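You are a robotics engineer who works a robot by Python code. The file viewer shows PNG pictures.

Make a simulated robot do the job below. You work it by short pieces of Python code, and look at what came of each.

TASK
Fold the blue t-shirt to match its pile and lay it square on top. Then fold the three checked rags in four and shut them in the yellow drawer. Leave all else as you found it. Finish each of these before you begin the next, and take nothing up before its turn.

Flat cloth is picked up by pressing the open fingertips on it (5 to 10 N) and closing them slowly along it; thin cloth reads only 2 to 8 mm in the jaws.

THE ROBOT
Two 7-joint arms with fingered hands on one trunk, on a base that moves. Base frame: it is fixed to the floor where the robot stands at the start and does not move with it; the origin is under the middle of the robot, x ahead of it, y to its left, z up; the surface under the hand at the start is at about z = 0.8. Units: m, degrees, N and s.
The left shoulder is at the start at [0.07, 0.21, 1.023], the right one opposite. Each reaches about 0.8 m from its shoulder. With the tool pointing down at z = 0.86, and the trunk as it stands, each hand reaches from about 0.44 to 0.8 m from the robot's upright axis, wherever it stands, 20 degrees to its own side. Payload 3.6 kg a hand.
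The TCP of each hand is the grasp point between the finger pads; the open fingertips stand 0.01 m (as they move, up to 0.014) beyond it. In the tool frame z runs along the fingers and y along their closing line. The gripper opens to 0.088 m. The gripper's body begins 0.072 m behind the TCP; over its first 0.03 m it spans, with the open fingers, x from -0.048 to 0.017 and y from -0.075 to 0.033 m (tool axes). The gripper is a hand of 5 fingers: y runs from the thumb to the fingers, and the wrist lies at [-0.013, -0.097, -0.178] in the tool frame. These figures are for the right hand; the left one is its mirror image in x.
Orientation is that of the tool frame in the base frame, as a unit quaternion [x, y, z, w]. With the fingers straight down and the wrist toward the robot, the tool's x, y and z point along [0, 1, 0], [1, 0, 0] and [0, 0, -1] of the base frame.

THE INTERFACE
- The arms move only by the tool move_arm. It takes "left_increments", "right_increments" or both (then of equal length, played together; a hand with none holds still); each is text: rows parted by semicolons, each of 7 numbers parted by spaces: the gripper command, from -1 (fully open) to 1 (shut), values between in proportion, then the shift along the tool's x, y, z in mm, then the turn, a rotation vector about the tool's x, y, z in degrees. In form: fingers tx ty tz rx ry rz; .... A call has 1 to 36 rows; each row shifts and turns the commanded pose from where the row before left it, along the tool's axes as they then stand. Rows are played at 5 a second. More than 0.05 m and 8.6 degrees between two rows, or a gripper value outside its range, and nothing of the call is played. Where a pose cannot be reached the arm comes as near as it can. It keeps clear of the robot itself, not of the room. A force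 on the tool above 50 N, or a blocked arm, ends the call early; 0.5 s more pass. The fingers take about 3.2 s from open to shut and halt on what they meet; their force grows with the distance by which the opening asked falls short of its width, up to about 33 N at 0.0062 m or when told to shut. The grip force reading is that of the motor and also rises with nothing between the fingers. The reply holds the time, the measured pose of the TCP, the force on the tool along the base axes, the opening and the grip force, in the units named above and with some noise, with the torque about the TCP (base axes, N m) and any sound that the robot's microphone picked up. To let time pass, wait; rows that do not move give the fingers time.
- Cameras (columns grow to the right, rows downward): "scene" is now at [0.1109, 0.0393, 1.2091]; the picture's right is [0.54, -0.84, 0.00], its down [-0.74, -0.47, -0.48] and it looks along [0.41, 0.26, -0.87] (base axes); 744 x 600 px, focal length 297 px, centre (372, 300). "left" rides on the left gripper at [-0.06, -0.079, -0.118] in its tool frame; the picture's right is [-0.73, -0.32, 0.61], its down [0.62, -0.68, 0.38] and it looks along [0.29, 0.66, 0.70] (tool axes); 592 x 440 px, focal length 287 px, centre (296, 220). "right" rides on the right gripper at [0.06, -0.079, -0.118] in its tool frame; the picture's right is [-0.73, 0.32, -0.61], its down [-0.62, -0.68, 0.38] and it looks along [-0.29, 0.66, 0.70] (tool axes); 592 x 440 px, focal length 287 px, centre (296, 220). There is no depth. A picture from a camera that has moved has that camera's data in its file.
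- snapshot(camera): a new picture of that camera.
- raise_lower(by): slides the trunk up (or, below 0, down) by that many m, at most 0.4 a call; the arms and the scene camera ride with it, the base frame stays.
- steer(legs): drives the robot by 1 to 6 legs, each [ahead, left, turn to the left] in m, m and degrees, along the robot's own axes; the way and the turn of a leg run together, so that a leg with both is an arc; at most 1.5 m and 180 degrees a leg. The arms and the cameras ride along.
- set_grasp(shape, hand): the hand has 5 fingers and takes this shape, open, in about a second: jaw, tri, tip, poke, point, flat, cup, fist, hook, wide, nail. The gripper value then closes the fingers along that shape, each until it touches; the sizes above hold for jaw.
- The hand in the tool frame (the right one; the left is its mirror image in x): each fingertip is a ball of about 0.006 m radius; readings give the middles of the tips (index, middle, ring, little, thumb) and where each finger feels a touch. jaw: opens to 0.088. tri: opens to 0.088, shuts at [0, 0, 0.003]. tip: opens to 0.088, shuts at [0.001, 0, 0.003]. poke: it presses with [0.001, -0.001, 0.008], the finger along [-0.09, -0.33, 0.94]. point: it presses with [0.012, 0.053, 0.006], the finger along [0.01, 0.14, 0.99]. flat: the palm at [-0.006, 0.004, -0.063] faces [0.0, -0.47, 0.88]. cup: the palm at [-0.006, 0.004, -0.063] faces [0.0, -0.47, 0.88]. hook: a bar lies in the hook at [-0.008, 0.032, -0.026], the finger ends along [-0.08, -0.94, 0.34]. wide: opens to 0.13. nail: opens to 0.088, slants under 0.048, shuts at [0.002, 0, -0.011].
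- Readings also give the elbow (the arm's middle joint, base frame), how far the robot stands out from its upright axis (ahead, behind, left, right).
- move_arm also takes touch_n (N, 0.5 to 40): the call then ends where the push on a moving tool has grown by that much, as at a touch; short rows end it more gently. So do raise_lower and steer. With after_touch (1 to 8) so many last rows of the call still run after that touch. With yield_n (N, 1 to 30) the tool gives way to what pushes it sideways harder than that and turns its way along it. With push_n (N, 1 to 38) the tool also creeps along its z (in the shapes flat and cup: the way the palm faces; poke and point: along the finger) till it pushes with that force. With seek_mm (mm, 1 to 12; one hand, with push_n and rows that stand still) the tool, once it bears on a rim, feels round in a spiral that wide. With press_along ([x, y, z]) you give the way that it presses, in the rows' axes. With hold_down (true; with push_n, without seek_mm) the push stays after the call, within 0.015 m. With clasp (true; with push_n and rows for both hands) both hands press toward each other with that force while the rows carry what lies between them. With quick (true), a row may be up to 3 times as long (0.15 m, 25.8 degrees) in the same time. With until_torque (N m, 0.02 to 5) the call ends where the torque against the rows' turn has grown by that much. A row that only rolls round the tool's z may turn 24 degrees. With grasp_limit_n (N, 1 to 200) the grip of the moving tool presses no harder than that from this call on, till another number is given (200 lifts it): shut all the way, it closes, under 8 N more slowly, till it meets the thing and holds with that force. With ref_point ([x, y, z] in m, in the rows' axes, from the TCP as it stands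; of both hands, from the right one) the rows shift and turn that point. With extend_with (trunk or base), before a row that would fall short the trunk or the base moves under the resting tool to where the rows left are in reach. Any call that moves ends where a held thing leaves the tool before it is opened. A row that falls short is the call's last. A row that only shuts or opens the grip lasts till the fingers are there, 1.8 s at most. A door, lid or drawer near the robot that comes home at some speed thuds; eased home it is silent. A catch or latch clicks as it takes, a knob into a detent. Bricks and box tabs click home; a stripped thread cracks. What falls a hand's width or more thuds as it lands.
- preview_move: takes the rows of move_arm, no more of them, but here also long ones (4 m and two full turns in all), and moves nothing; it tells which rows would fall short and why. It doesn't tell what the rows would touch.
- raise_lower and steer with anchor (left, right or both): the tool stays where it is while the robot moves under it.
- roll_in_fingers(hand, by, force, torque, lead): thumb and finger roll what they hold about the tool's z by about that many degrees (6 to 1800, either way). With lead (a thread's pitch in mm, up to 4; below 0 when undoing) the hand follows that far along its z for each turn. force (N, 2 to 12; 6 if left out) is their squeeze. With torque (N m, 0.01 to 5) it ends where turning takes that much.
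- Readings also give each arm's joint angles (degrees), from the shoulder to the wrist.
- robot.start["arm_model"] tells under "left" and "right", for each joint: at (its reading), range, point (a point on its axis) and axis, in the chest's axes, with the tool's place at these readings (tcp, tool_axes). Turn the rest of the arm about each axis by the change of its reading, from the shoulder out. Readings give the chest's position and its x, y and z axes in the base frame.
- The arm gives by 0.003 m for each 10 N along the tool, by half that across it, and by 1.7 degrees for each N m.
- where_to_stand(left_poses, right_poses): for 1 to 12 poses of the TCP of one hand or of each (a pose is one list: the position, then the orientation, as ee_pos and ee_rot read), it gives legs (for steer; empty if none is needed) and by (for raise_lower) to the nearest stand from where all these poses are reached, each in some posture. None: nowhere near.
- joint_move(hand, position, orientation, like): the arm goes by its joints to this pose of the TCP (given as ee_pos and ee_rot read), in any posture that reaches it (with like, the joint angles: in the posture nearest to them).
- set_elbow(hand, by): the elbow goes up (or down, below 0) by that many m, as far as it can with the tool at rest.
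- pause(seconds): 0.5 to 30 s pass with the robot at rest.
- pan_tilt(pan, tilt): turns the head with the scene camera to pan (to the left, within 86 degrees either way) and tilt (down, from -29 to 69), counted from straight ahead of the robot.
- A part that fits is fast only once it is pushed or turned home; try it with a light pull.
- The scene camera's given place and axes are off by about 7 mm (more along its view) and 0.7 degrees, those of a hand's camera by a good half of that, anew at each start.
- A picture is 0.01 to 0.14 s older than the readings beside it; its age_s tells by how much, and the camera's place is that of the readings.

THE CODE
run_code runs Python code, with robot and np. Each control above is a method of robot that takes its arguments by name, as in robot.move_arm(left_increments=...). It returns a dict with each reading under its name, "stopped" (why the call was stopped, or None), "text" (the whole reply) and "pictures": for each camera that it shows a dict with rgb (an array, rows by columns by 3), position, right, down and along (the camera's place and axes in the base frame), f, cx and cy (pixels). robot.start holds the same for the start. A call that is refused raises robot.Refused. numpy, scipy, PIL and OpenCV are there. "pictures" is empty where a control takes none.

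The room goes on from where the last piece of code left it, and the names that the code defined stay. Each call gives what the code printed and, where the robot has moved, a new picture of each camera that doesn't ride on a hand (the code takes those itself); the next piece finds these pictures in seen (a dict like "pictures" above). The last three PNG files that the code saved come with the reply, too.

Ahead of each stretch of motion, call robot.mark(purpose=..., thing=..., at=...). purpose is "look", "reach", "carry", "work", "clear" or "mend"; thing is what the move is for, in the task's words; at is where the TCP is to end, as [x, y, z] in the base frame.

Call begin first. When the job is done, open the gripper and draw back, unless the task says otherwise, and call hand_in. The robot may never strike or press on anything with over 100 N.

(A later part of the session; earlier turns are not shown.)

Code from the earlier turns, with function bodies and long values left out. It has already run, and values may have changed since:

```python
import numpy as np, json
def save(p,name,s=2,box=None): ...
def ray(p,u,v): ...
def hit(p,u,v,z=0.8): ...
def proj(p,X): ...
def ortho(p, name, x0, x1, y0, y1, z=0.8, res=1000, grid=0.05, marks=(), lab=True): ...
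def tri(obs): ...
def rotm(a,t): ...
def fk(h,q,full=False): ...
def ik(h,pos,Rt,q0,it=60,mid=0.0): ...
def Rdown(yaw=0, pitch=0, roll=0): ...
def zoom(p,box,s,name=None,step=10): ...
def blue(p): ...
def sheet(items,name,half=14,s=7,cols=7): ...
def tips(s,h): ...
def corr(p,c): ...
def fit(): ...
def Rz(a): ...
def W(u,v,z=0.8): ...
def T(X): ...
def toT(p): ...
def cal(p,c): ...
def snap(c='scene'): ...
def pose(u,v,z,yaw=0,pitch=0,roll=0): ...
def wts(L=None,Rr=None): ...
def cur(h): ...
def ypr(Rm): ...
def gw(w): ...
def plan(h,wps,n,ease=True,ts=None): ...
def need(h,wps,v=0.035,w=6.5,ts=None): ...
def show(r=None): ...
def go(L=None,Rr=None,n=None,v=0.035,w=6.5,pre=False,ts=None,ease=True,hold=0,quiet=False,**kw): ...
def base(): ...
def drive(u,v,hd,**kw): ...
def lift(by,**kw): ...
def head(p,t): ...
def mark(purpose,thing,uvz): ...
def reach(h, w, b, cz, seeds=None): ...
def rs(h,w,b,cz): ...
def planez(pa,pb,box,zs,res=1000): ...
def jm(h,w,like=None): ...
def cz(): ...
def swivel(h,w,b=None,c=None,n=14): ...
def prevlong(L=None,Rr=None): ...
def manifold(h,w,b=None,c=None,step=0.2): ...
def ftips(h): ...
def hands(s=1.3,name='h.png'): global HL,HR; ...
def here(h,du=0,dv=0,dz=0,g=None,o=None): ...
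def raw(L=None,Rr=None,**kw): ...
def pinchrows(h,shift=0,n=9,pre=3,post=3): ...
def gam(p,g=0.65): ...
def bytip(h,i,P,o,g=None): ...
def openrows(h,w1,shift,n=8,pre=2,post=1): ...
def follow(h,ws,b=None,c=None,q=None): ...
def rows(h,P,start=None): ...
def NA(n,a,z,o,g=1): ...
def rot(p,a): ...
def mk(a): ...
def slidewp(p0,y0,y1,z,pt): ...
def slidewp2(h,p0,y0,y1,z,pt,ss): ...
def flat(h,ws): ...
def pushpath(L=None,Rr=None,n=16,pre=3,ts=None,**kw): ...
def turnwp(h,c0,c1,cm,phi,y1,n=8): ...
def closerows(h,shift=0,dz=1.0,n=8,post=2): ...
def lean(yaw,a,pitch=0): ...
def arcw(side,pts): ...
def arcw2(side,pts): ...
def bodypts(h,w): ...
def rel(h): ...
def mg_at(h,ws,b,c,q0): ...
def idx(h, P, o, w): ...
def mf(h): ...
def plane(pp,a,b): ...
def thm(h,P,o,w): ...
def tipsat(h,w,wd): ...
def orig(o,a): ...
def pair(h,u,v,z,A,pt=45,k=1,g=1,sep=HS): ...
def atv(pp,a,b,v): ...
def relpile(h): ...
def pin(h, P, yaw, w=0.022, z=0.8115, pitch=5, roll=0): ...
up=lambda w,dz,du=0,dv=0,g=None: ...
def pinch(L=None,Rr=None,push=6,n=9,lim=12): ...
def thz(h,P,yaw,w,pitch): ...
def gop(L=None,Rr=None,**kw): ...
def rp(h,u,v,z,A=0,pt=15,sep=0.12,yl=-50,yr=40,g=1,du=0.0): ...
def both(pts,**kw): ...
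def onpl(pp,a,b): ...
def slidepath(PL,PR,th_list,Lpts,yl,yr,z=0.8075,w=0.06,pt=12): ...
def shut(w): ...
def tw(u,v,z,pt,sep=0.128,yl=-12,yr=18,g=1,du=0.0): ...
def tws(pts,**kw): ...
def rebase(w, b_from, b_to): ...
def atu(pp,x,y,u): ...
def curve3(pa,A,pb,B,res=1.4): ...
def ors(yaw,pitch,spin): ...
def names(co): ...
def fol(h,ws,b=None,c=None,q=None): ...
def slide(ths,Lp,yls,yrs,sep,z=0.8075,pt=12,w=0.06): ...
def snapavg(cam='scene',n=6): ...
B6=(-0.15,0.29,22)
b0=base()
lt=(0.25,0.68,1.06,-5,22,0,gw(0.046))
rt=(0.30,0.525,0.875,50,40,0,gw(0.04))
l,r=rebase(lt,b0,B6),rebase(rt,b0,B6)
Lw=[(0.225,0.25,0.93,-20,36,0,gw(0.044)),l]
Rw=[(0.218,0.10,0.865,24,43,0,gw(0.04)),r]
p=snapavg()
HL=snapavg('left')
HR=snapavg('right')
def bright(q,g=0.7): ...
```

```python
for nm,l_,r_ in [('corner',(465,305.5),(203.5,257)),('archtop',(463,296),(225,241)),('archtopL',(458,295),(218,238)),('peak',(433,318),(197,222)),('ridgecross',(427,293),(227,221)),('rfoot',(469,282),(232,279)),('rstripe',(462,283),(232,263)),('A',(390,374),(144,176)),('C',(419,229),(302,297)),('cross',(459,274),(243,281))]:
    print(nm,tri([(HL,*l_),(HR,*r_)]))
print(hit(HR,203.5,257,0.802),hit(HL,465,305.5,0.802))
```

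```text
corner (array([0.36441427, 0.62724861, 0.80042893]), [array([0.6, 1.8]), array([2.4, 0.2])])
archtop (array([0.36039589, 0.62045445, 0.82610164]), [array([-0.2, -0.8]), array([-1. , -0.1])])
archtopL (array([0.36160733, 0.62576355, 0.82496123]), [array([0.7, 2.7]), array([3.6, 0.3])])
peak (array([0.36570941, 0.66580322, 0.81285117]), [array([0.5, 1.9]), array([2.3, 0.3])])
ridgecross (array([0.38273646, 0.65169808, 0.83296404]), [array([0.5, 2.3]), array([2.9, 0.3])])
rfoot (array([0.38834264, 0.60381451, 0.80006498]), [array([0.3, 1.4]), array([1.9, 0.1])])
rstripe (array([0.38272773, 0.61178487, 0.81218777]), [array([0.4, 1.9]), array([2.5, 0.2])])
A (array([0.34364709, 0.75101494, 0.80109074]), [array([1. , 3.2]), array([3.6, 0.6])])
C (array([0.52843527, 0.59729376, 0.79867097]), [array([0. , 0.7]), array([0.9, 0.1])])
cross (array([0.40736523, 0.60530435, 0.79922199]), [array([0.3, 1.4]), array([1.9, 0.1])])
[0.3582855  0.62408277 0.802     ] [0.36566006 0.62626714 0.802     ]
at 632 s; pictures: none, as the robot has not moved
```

```python
oR=ors(52,42,-22)
d=np.array([np.cos(np.radians(52)),np.sin(np.radians(52)),0]); M=np.array([0.371,0.619,0.8115])
Rw=[thm('right',M-0.05*d+[0,0,0.012],oR,0.036),thm('right',M-0.016*d,oR,0.036)]
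Lw=[(0.255,0.66,1.05,-5,20,0,gw(0.046)),(0.27,0.64,1.035,-3,18,0,gw(0.046))]
print(bodypts('right',Rw[1])); fol('right',Rw); fol('left',Lw)
mark('reach','black checked rag',Rw[1][:3])
gop(L=Lw,Rr=Rw,v=0.018)
hands(); zoom(bright(HR),(170,200,350,360),6,'b.png')
for s_ in (0,0.014): print(proj(HR,M+s_*d)[0],proj(HL,M+s_*d)[0])
```

```text
{'cam': [0.25, 0.521, 0.852], 'wrist': [0.289, 0.45, 0.904], 'b0': [0.362, 0.504, 0.857], 'b1': [0.376, 0.587, 0.924], 'b2': [0.303, 0.527, 0.841], 'b3': [0.317, 0.61, 0.908], 'thumb_open': [0.36, 0.601, 0.809], 'index': [0.362, 0.642, 0.838], 'little': [0.393, 0.62, 0.859]}
right [0.342, 0.597, 0.841, 80.532, 38.346, -18.639] [ 31  10 -59  74 -12 -10  29] err 0.000 mg 33 elb [0.17 0.15 0.97] wr [0.27 0.42 0.92]
   right [0.363, 0.624, 0.829, 80.532, 38.346, -18.639] [ 35   3 -58  61 -13  -4  30] err 0.000 mg 26 elb [0.17 0.19 0.98] wr [0.29 0.45 0.9 ]
left [0.255, 0.66, 1.05, -5.0, 20.0, 0.0] [ 60  70 -64 126  50 -44  38] err 0.000 mg 18 elb [-0.16  0.81  1.17] wr [0.1  0.69 1.18] pin 0.23
   left [0.27, 0.64, 1.035, -3.0, 18.0, 0.0] [ 61  64 -66 125  44 -50  44] err 0.000 mg 19 elb [-0.13  0.8   1.16] wr [0.12 0.66 1.17] pin 0.22
t 634.8 stopped None {}
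  left [0.2695 0.6397 1.0352] [-3.  17.8 -0. ] F [-0.2  0.4  0.7] w 0.045 gf 0.0 q [60.1, 64.3, -65.0, 126.2, 43.6, -51.1, 44.0] elb [-0.13  0.81  1.16]
  right [0.3631 0.6234 0.8287] [ 80.4  38.3 -18.4] F [ 2.7 -2.   2.2] w 0.036 gf 0.0 q [33.7, 4.5, -57.2, 63.4, -9.5, -5.1, 25.8] elb [0.17 0.19 0.98]
[270.23401248 296.63452792] [427.24501587 300.10692892]
[272.89390184 289.12719818] [415.84505062 300.1257442 ]
at 635 s; pictures: scene, h.png, b.png
```

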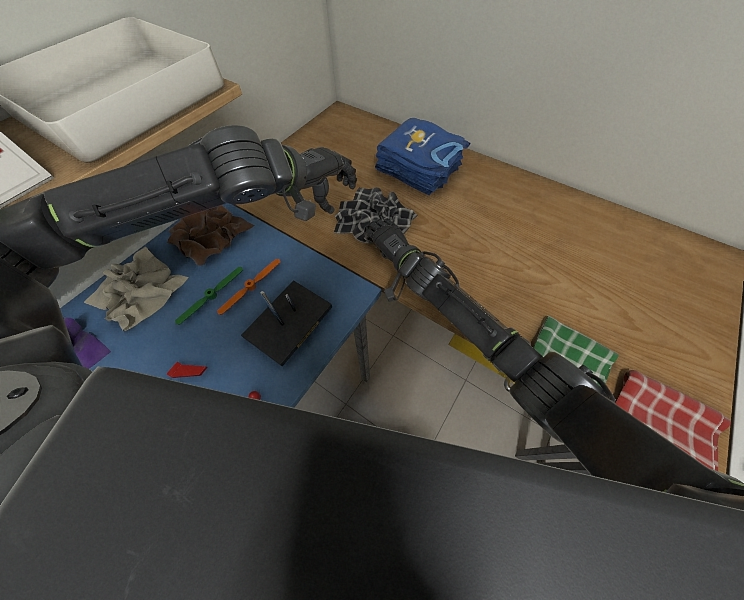

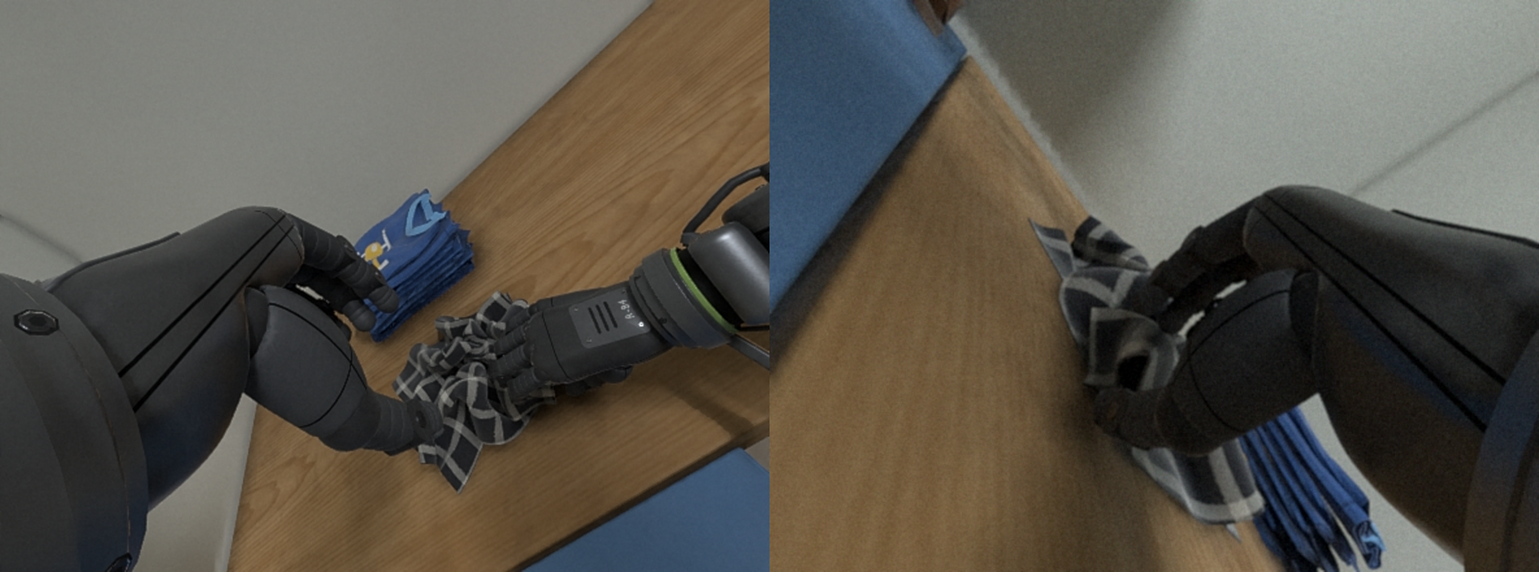

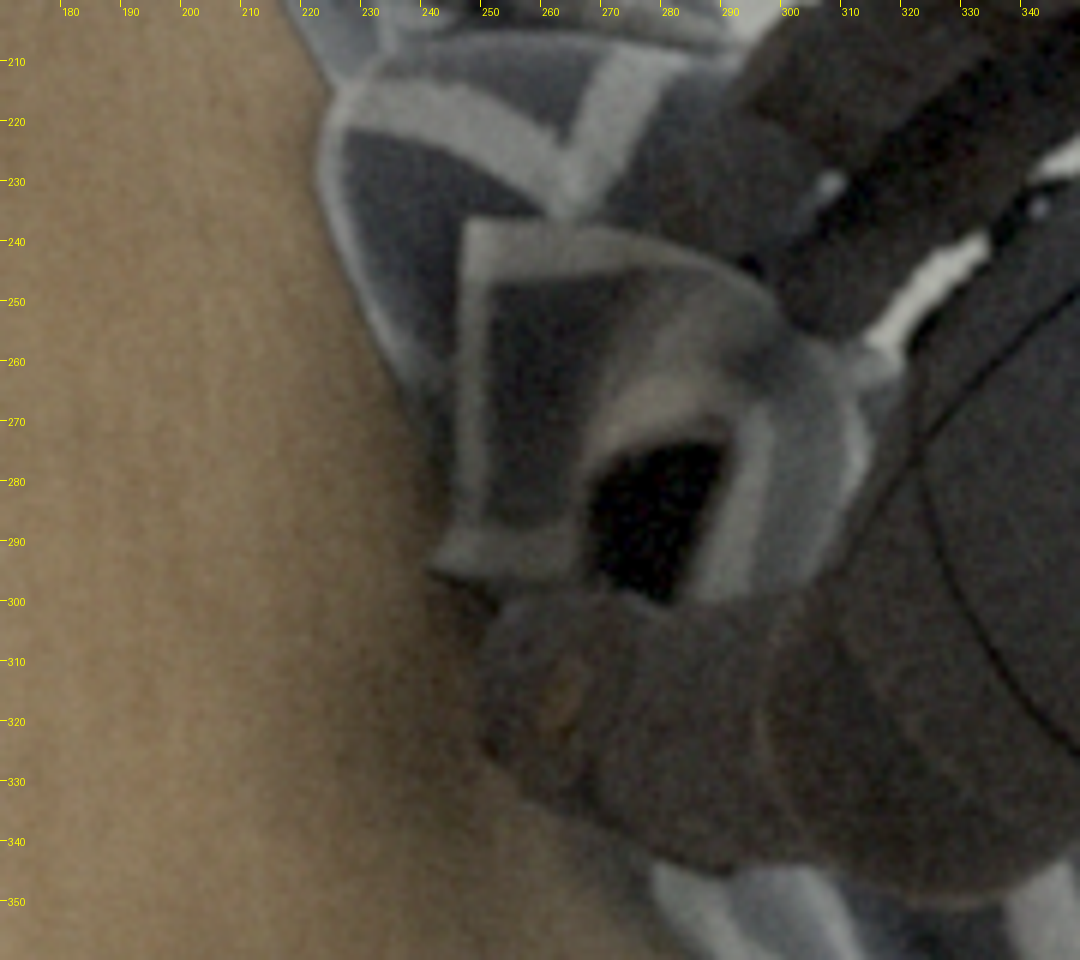

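```python
oR=ors(52,46,-22)
M2=M+np.array([0.001,-0.001,0.0005])
Rw=[thm('right',M2-0.006*d,oR,0.048),thm('right',M2+0.014*d+[0,0,0.001],oR,0.052),thm('right',M2+0.014*d+[-0.007,0.005,0.015],oR,0.04)]
gop(Rr=Rw,n=12,ts=[0.3,0.62,1.0])
hands(); zoom(bright(HR),(170,200,350,360),6,'b.png'); zoom(bright(HL),(330,240,480,360),7,'a.png')
```

```text
t 637.6 stopped None {}
  left [0.2699 0.64   1.0353] [-3.1 17.7  0.1] F [-0.2  0.5  0.9] w 0.045 gf 0.0 q [60.2, 64.2, -65.0, 126.1, 43.6, -51.1, 44.0] elb [-0.13  0.81  1.16]
  right [0.3749 0.6519 0.8463] [ 82.6  41.9 -21.6] F [ 3.3 -1.9  2.2] w 0.0402 gf 0.1 q [34.8, -2.0, -51.7, 55.3, -13.2, 0.7, 22.8] elb [0.16 0.22 0.98]
at 638 s; pictures: scene, h.png, b.png, a.png
```

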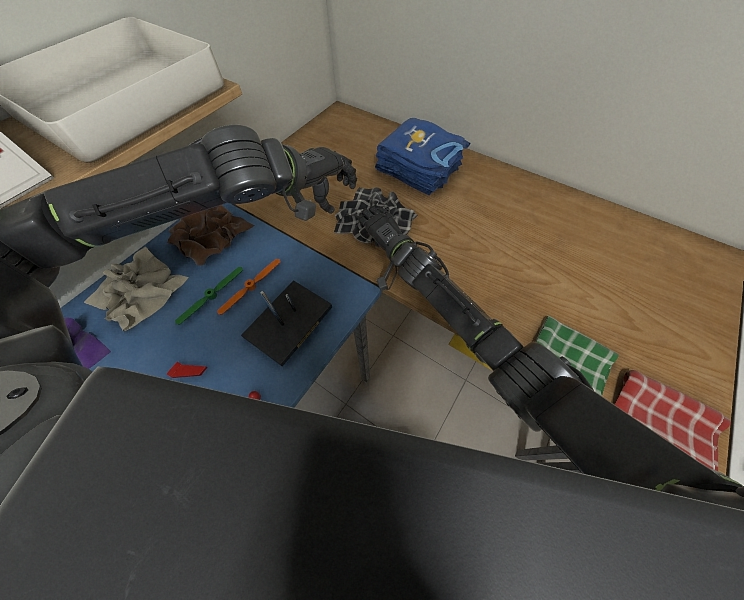

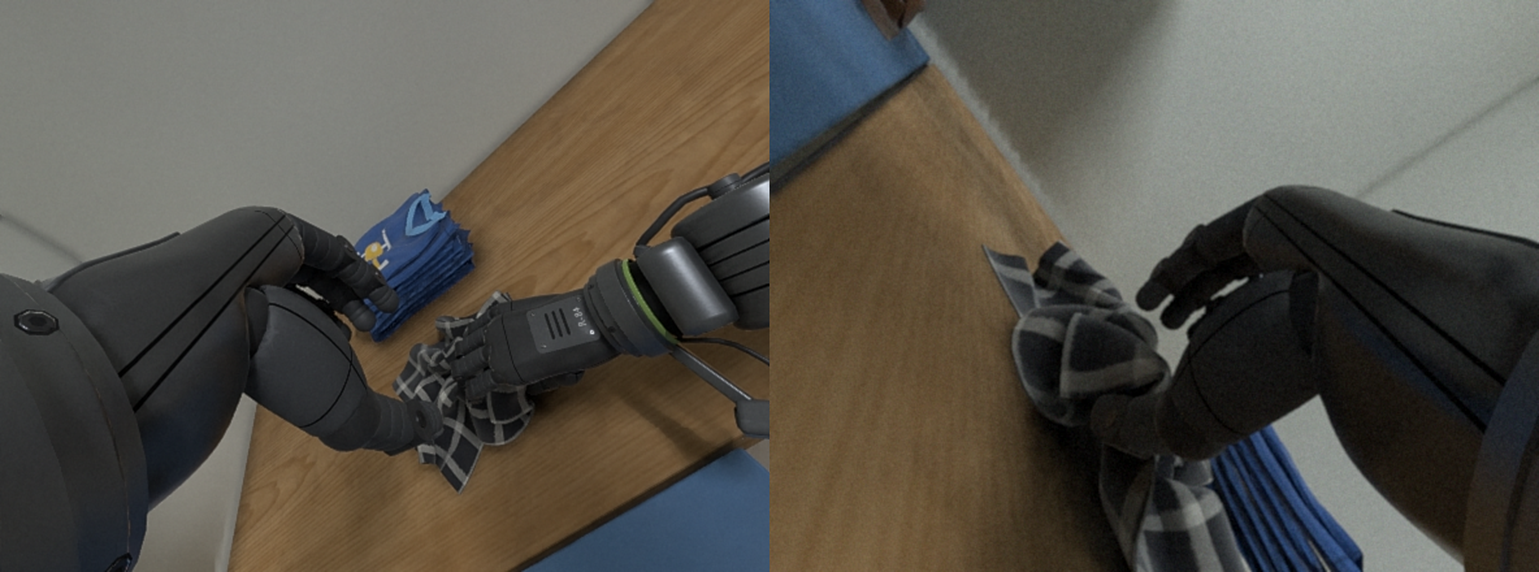

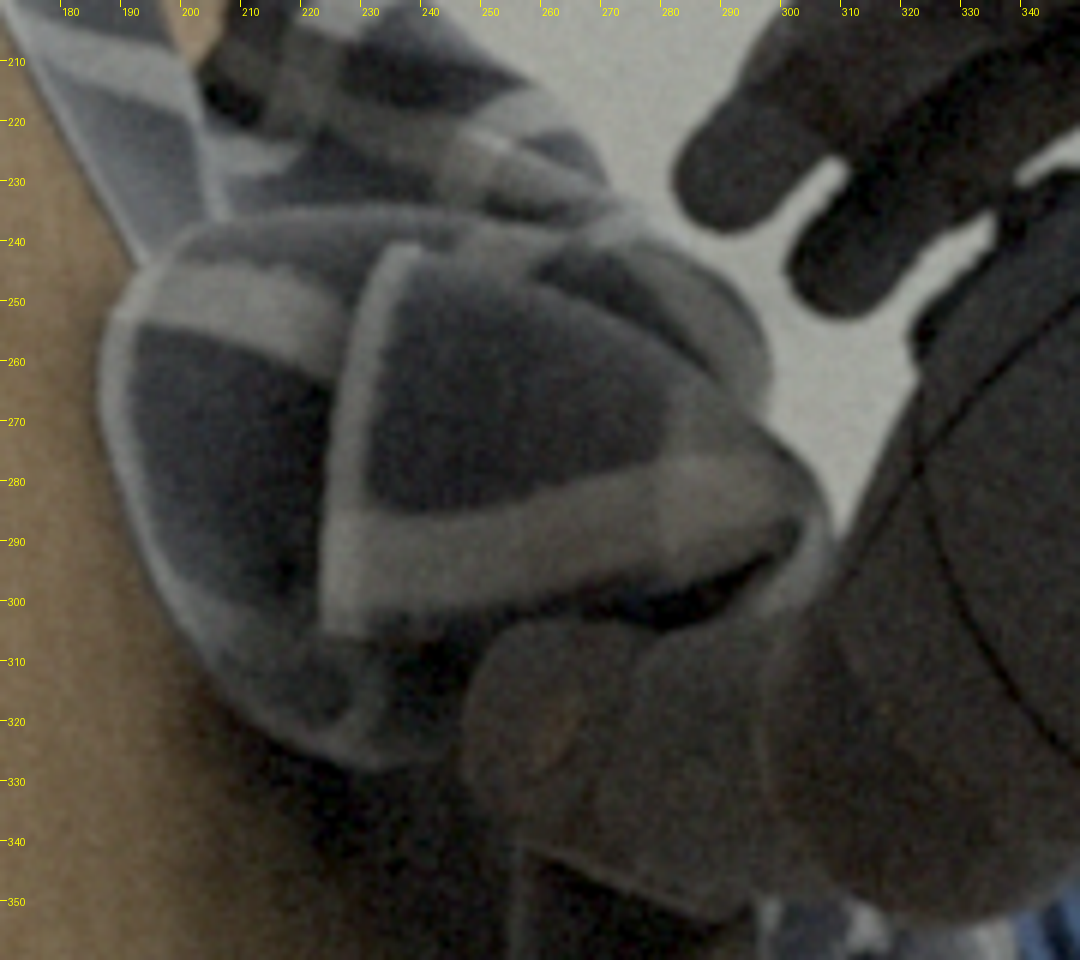

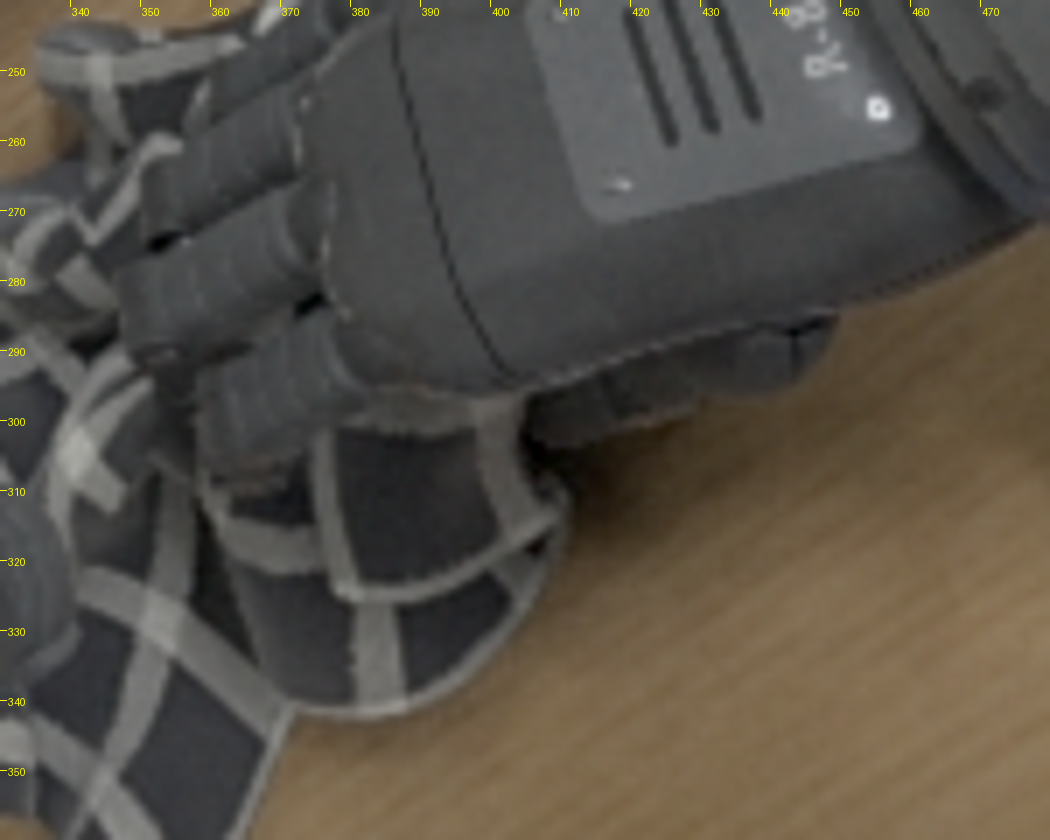

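```python
t4=ftips('right')[4]; print(t4,proj(HL,t4)[0],proj(HR,t4)[0])
for nm,l_,r_ in [('corner',(409,317),(224,305)),('peak',(376,324),(236,241)),('edgecross',(401,299),(288,283))]:
    X,e=tri([(HL,*l_),(HR,*r_)]); print(nm,X.round(4),e,'along',round((X-t4)@d,4),'left',round((X-t4)@np.array([-d[1],d[0],0]),4),'up',round(X[2]-t4[2],4))
```

```text
[0.37308027 0.63311807 0.82669642] [410.6317773  299.97325146] [264.90912309 311.83951497]
corner [0.3691 0.6485 0.8093] [array([-0.1, -0.7]), array([-1.4, -0.9])] along 0.0096 left 0.0126 up -0.0174
peak [0.3704 0.6848 0.8276] [array([0.3, 1.9]), array([3.2, 1.9])] along 0.0391 left 0.034 up 0.0009
edgecross [0.3705 0.6387 0.8423] [array([ 0. , -0.7]), array([-1.4, -1. ])] along 0.0027 left 0.0055 up 0.0156
at 638 s; pictures: none, as the robot has not moved
```

```python
oR=ors(76,46,-48)
Rw=[thm('right',(0.377,0.631,0.822),ors(68,46,-38),0.042),thm('right',(0.380,0.640,0.821),oR,0.042),thm('right',(0.380,0.660,0.823),oR,0.042)]
print(bodypts('right',Rw[-1])); fol('right',Rw)
gop(Rr=Rw,n=14,ts=[0.4,0.68,1.0])
hands(); zoom(bright(HR),(170,200,350,360),6,'b.png'); zoom(bright(HL),(310,240,460,360),7,'a.png')
t4=ftips('right')[4]; print(t4,proj(HL,t4)[0],proj(HR,t4)[0])
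```

```text
{'cam': [0.344, 0.523, 0.85], 'wrist': [0.401, 0.494, 0.922], 'b0': [0.431, 0.585, 0.887], 'b1': [0.365, 0.653, 0.939], 'b2': [0.381, 0.563, 0.852], 'b3': [0.315, 0.631, 0.904], 'thumb_open': [0.381, 0.657, 0.823], 'index': [0.347, 0.688, 0.843], 'little': [0.377, 0.692, 0.875]}
right [0.366, 0.649, 0.84, 116.359, 34.531, -32.519] [ 54  -2 -79  32 -13  31  37] err 0.000 mg 20 elb [0.21 0.25 1.05] wr [0.37 0.46 0.91]
   right [0.363, 0.655, 0.836, 133.975, 28.772, -37.58] [ 58 -16 -73   2 -27  57  31] err 0.020 mg 0 elb [0.19 0.31 1.08] wr [0.38 0.46 0.92]
   right [0.363, 0.675, 0.838, 133.975, 28.772, -37.58] [ 58 -18 -64   2 -37  55  32] err 0.034 mg 0 elb [0.18 0.32 1.08] wr [0.37 0.48 0.93]
Traceback (most recent call last):
  File "code263", line 4, in <module>
    gop(Rr=Rw,n=14,ts=[0.4,0.68,1.0])
    ~~~^^^^^^^^^^^^^^^^^^^^^^^^^^^^^^
  File "code149", line 8, in gop
    if 'every row' not in r['text']: raise RuntimeError(r['text'].split('\n')[0]+' | '+r['text'].split('\n')[1][:300])
                                     ^^^^^^^^^^^^^^^^^^^^^^^^^^^^^^^^^^^^^^^^^^^^^^^^^^^^^^^^^^^^^^^^^^^^^^^^^^^^^^^^^
RuntimeError: right hand would fall short: row 9, 11, 13 (row 9: the arm is stretched; short by 0.003 m and 2.0 degrees; the last pose is in reach with the trunk moved by -0.05 m; with extend_with the robot looks for a place from which the rows are in reach) | right fingertips at the last pose, as now bent (base frame): [[0.21, 0.744, 0.846], [0.22, 0.75, 0.854], [0.23, 0.755, 0.864], [0.237, 0.755, 0.878], [0.251, 0.718, 0.824]]
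at 638 s; pictures: scene
```

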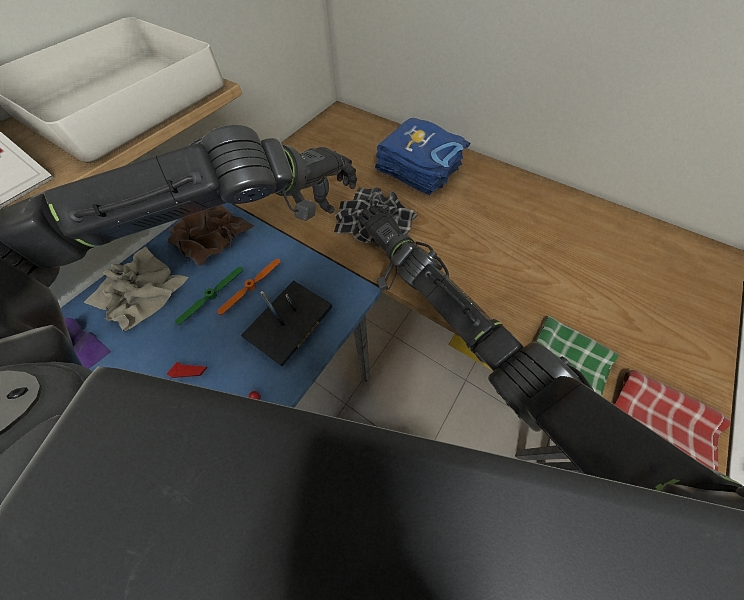

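```python
for y_,p_,s_ in [(58,46,-45),(54,44,-45),(56,40,-40)]:
    oR=ors(y_,p_,s_); print(y_,p_,s_,(Rdown(*oR)@np.array([0,0.5,0.86])).round(2))
    Rw=[thm('right',(0.377,0.631,0.822),ors((y_+52)/2,45,-36),0.042),thm('right',(0.380,0.640,0.821),oR,0.042),thm('right',(0.380,0.660,0.823),oR,0.042)]
    fol('right',Rw); rr=go(Rr=Rw,n=12,ts=[0.35,0.65,1.0],pre=True,quiet=True)
```

```text
58 46 -45 [ 0.16  0.92 -0.34]
right [0.372, 0.651, 0.84, 100.777, 34.894, -30.446] [ 48   1 -73  47  -9   9  30] err 0.000 mg 24 elb [0.21 0.22 1.02] wr [0.33 0.47 0.92]
   right [0.37, 0.66, 0.837, 113.214, 30.574, -36.213] [ 53  -2 -79  37 -14  20  33] err 0.000 mg 20 elb [0.21 0.25 1.04] wr [0.35 0.48 0.92]
   right [0.37, 0.68, 0.839, 113.214, 30.574, -36.213] [ 54 -10 -75  24 -17  25  32] err 0.000 mg 12 elb [0.19 0.28 1.05] wr [0.35 0.5  0.92]
12 rows: every row is in reach
right fingertips at the last pose, as now bent (base frame): [[0.223, 0.756, 0.847], [0.234, 0.758, 0.855], [0.245, 0.759, 0.864], [0.252, 0.756, 0.879], [0.252, 0.718, 0.824]]
54 44 -45 [ 0.21  0.9  -0.37]
right [0.372, 0.651, 0.84, 98.777, 34.894, -30.446] [ 46   1 -71  48  -9   7  28] err 0.000 mg 24 elb [0.2  0.22 1.02] wr [0.32 0.47 0.92]
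   right [0.371, 0.661, 0.837, 108.271, 29.419, -34.327] [ 53  -1 -81  41 -12  13  35] err 0.000 mg 21 elb [0.21 0.24 1.04] wr [0.34 0.48 0.92]
   right [0.371, 0.681, 0.839, 108.271, 29.419, -34.327] [ 54  -8 -78  30 -15  17  36] err 0.000 mg 14 elb [0.2  0.28 1.05] wr [0.34 0.5  0.93]
12 rows: every row is in reach
right fingertips at the last pose, as now bent (base frame): [[0.226, 0.759, 0.846], [0.237, 0.761, 0.854], [0.248, 0.761, 0.863], [0.256, 0.758, 0.877], [0.251, 0.718, 0.824]]
56 40 -40 [ 0.21  0.88 -0.41]
right [0.372, 0.651, 0.84, 99.777, 34.894, -30.446] [ 47   1 -72  48  -9   8  29] err 0.000 mg 24 elb [0.2  0.22 1.02] wr [0.32 0.47 0.92]
   right [0.373, 0.661, 0.837, 103.606, 29.499, -28.341] [ 56  -2 -86  40 -11  12  44] err 0.000 mg 21 elb [0.22 0.25 1.05] wr [0.34 0.48 0.93]
   right [0.373, 0.681, 0.839, 103.606, 29.499, -28.341] [ 56  -9 -81  28 -17  16  46] err 0.000 mg 14 elb [0.2  0.28 1.06] wr [0.34 0.5  0.93]
12 rows: every row is in reach
right fingertips at the last pose, as now bent (base frame): [[0.229, 0.761, 0.847], [0.241, 0.762, 0.853], [0.253, 0.762, 0.862], [0.261, 0.76, 0.876], [0.251, 0.718, 0.824]]
at 638 s; pictures: scene
```

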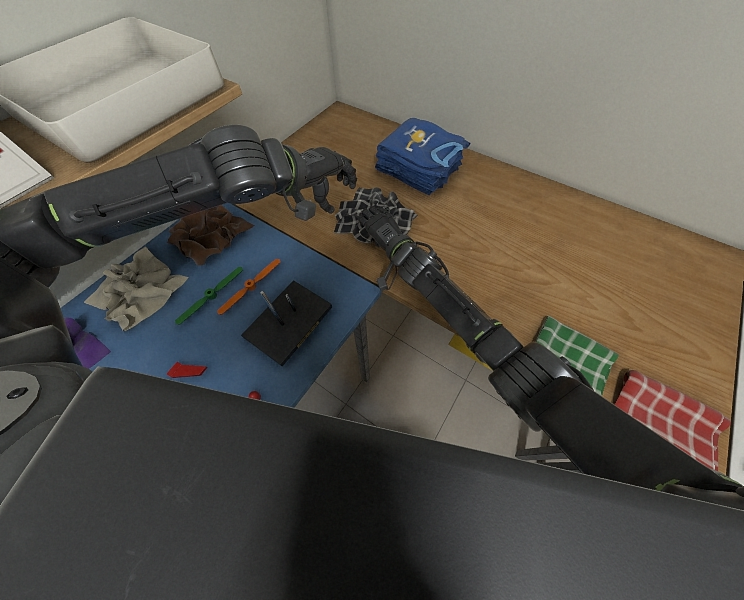

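```python
oR=ors(57,50,-45)
Rw=[thm('right',(0.377,0.631,0.822),ors(55,48,-36),0.042),thm('right',(0.380,0.640,0.821),oR,0.042),thm('right',(0.380,0.659,0.823),oR,0.042)]
print(bodypts('right',Rw[-1]))
gop(Rr=Rw,n=12,ts=[0.35,0.65,1.0])
hands(); zoom(bright(HR),(170,200,350,360),6,'b.png'); zoom(bright(HL),(310,240,460,360),7,'a.png')
t4=ftips('right')[4]; print(t4,proj(HL,t4)[0],proj(HR,t4)[0])
```

```text
{'cam': [0.297, 0.542, 0.84], 'wrist': [0.34, 0.489, 0.909], 'b0': [0.4, 0.566, 0.88], 'b1': [0.363, 0.648, 0.938], 'b2': [0.346, 0.566, 0.844], 'b3': [0.308, 0.649, 0.903], 'thumb_open': [0.38, 0.656, 0.823], 'index': [0.359, 0.695, 0.846], 'little': [0.388, 0.685, 0.878]}
t 641.3 stopped None {}
  left [0.2699 0.6399 1.0353] [-3.1 17.7  0.1] F [-0.2  0.6  0.6] w 0.045 gf 0.1 q [60.2, 64.2, -65.0, 126.2, 43.7, -51.2, 44.0] elb [-0.13  0.81  1.15]
  right [0.3688 0.6776 0.84  ] [114.2  32.9 -40.1] F [ 2.7 -1.6  2. ] w 0.0417 gf 0.0 q [50.9, -4.7, -75.6, 35.0, -6.3, 20.8, 20.6] elb [0.2  0.26 1.04]
[0.37887837 0.65820569 0.82383076] [392.48684873 309.42354123] [265.58937486 312.19229531]
at 641 s; pictures: scene, h.png, b.png, a.png
```

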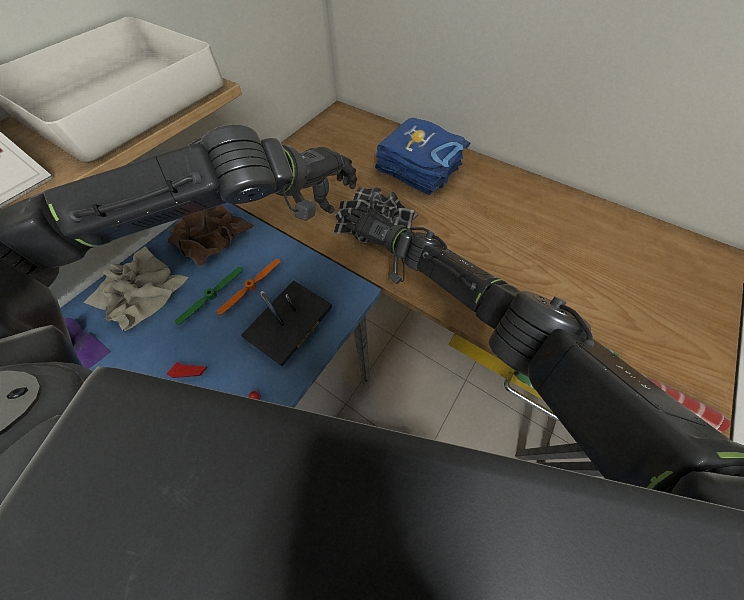

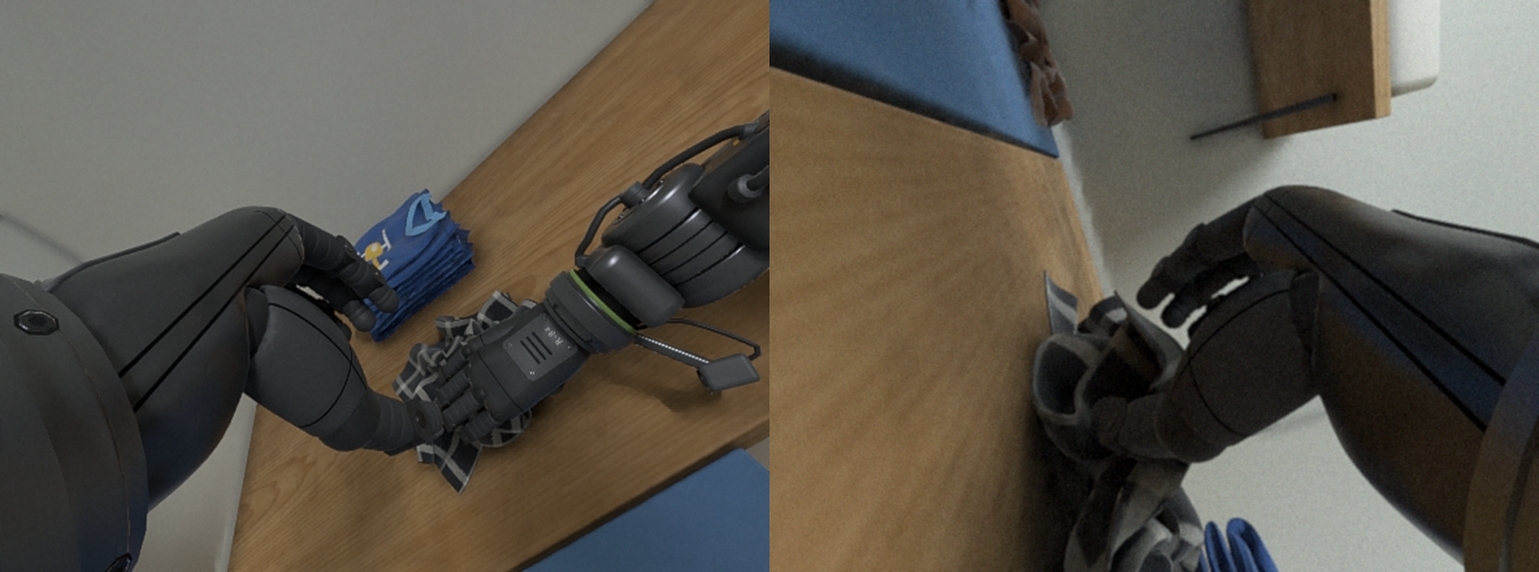

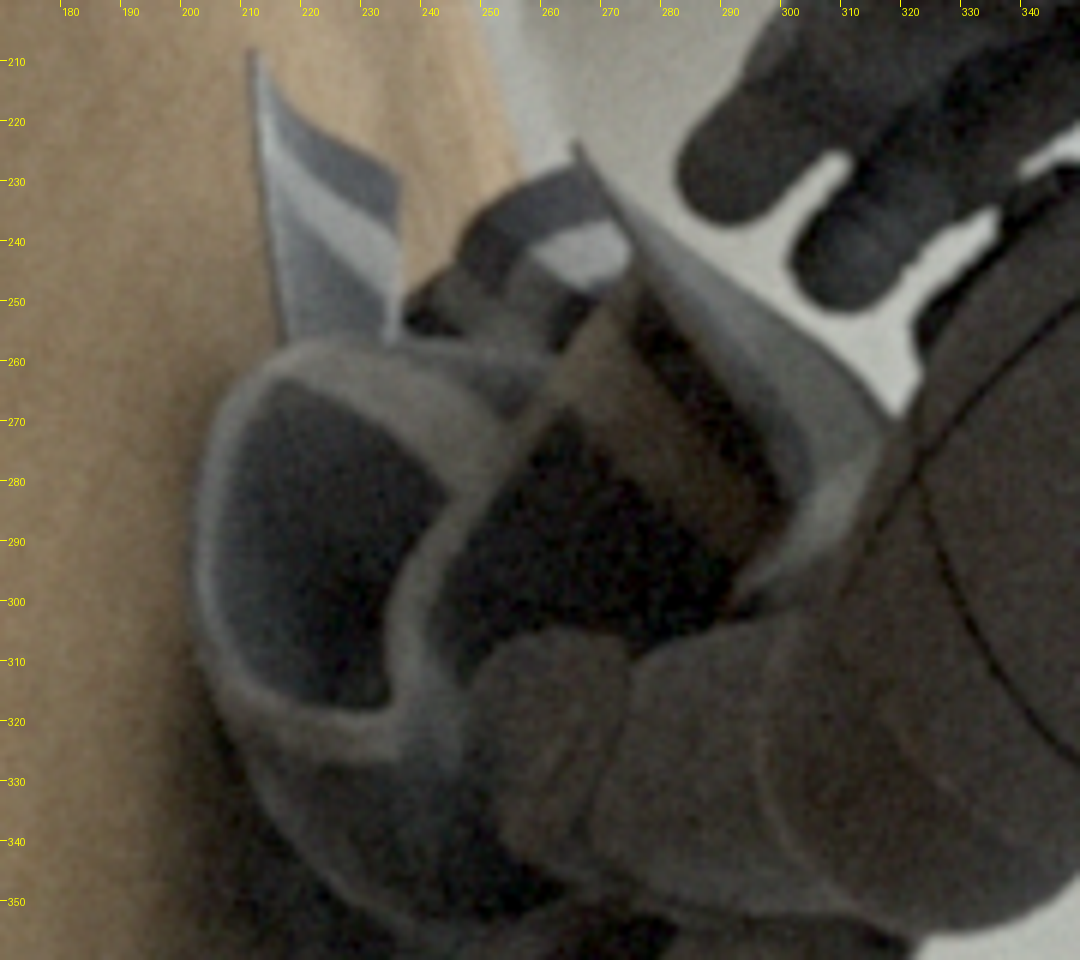

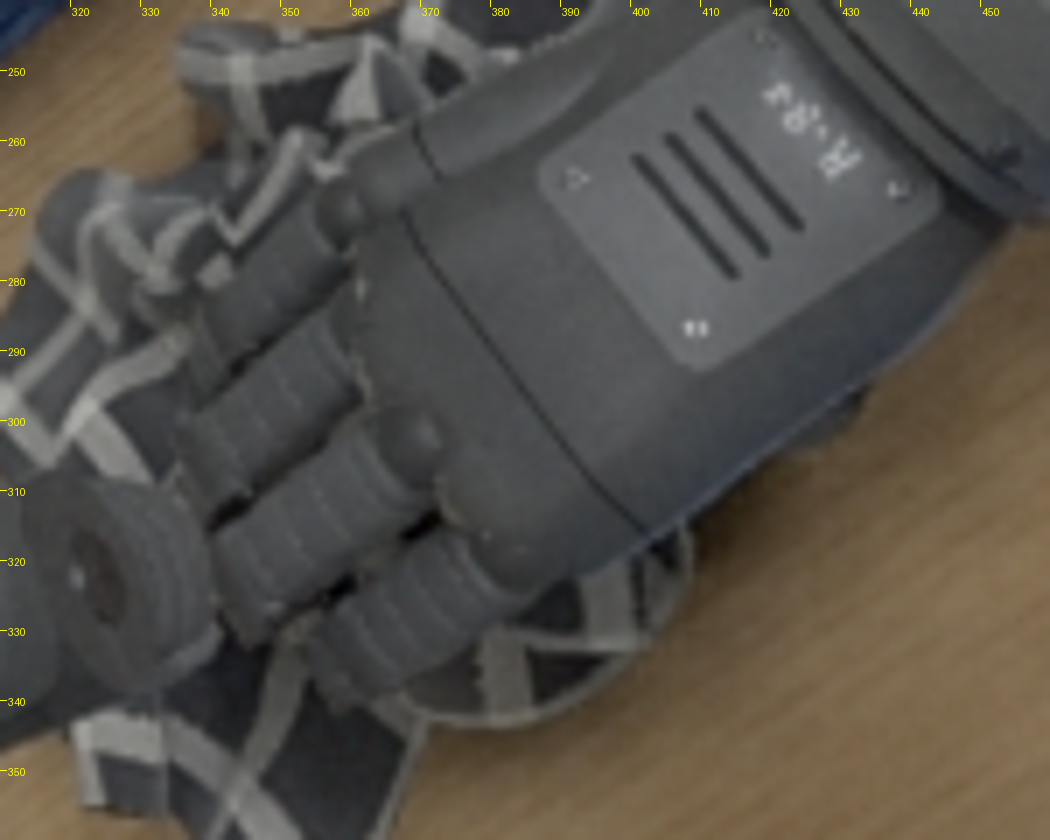

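```python
Pt,Rt=cur('right')
for nm,l_,r_ in [('corner',(403,333),(266,223)),('ne1',(381,330),(248,283)),('ne1b',(381,330),(240,300))]:
    X,e=tri([(HL,*l_),(HR,*r_)]); print(nm,X.round(4),e,(Rt.T@(X-Pt)).round(4))
print(Pt,Rt.T.round(2))
```

```text
corner [0.3378 0.6581 0.8362] [array([0.2, 0.5]), array([0.9, 0.9])] [ 0.0281 -0.0063 -0.023 ]
ne1 [0.3736 0.6853 0.8151] [array([-0.6, -1.9]), array([-2.8, -2.9])] [ 0.0094 -0.0093  0.0229]
ne1b [0.3816 0.6875 0.8068] [array([-0.9, -3.3]), array([-4.9, -5.4])] [ 0.0073 -0.0149  0.033 ]
[0.36884222 0.67761423 0.84      ] [[-0.84  0.   -0.54]
 [-0.34  0.77  0.54]
 [ 0.42  0.64 -0.64]]
at 641 s; pictures: none, as the robot has not moved
```

```python
X=Pt+Rt@np.array([0.004,-0.003,-0.011]); print(X)
gop(Rr=[tuple(Pt+(X-Pt)*0.7)+oR+(gw(0.02),),tuple(X)+oR+(1,)],n=9,ts=[0.5,1.0],ease=False,hold=2,grasp_limit_n=12)
hands(); zoom(bright(HR),(170,200,350,360),6,'b.png'); zoom(bright(HL),(310,240,460,360),7,'a.png')
```

```text
[0.36192588 0.66826518 0.84328017]
t 644.9 stopped None {}
  left [0.2699 0.64   1.0353] [-3.1 17.7  0.1] F [0.  0.7 0.7] w 0.045 gf 0.1 q [60.2, 64.2, -65.0, 126.2, 43.7, -51.2, 44.0] elb [-0.13  0.81  1.15]
  right [0.3624 0.6682 0.8426] [114.2  32.9 -40.1] F [ 2.8 -1.7  2.4] w 0.0024 gf 12.4 q [49.7, -0.3, -76.1, 43.6, -6.5, 16.6, 21.0] elb [0.21 0.24 1.03]
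at 645 s; pictures: scene, h.png, b.png, a.png
```

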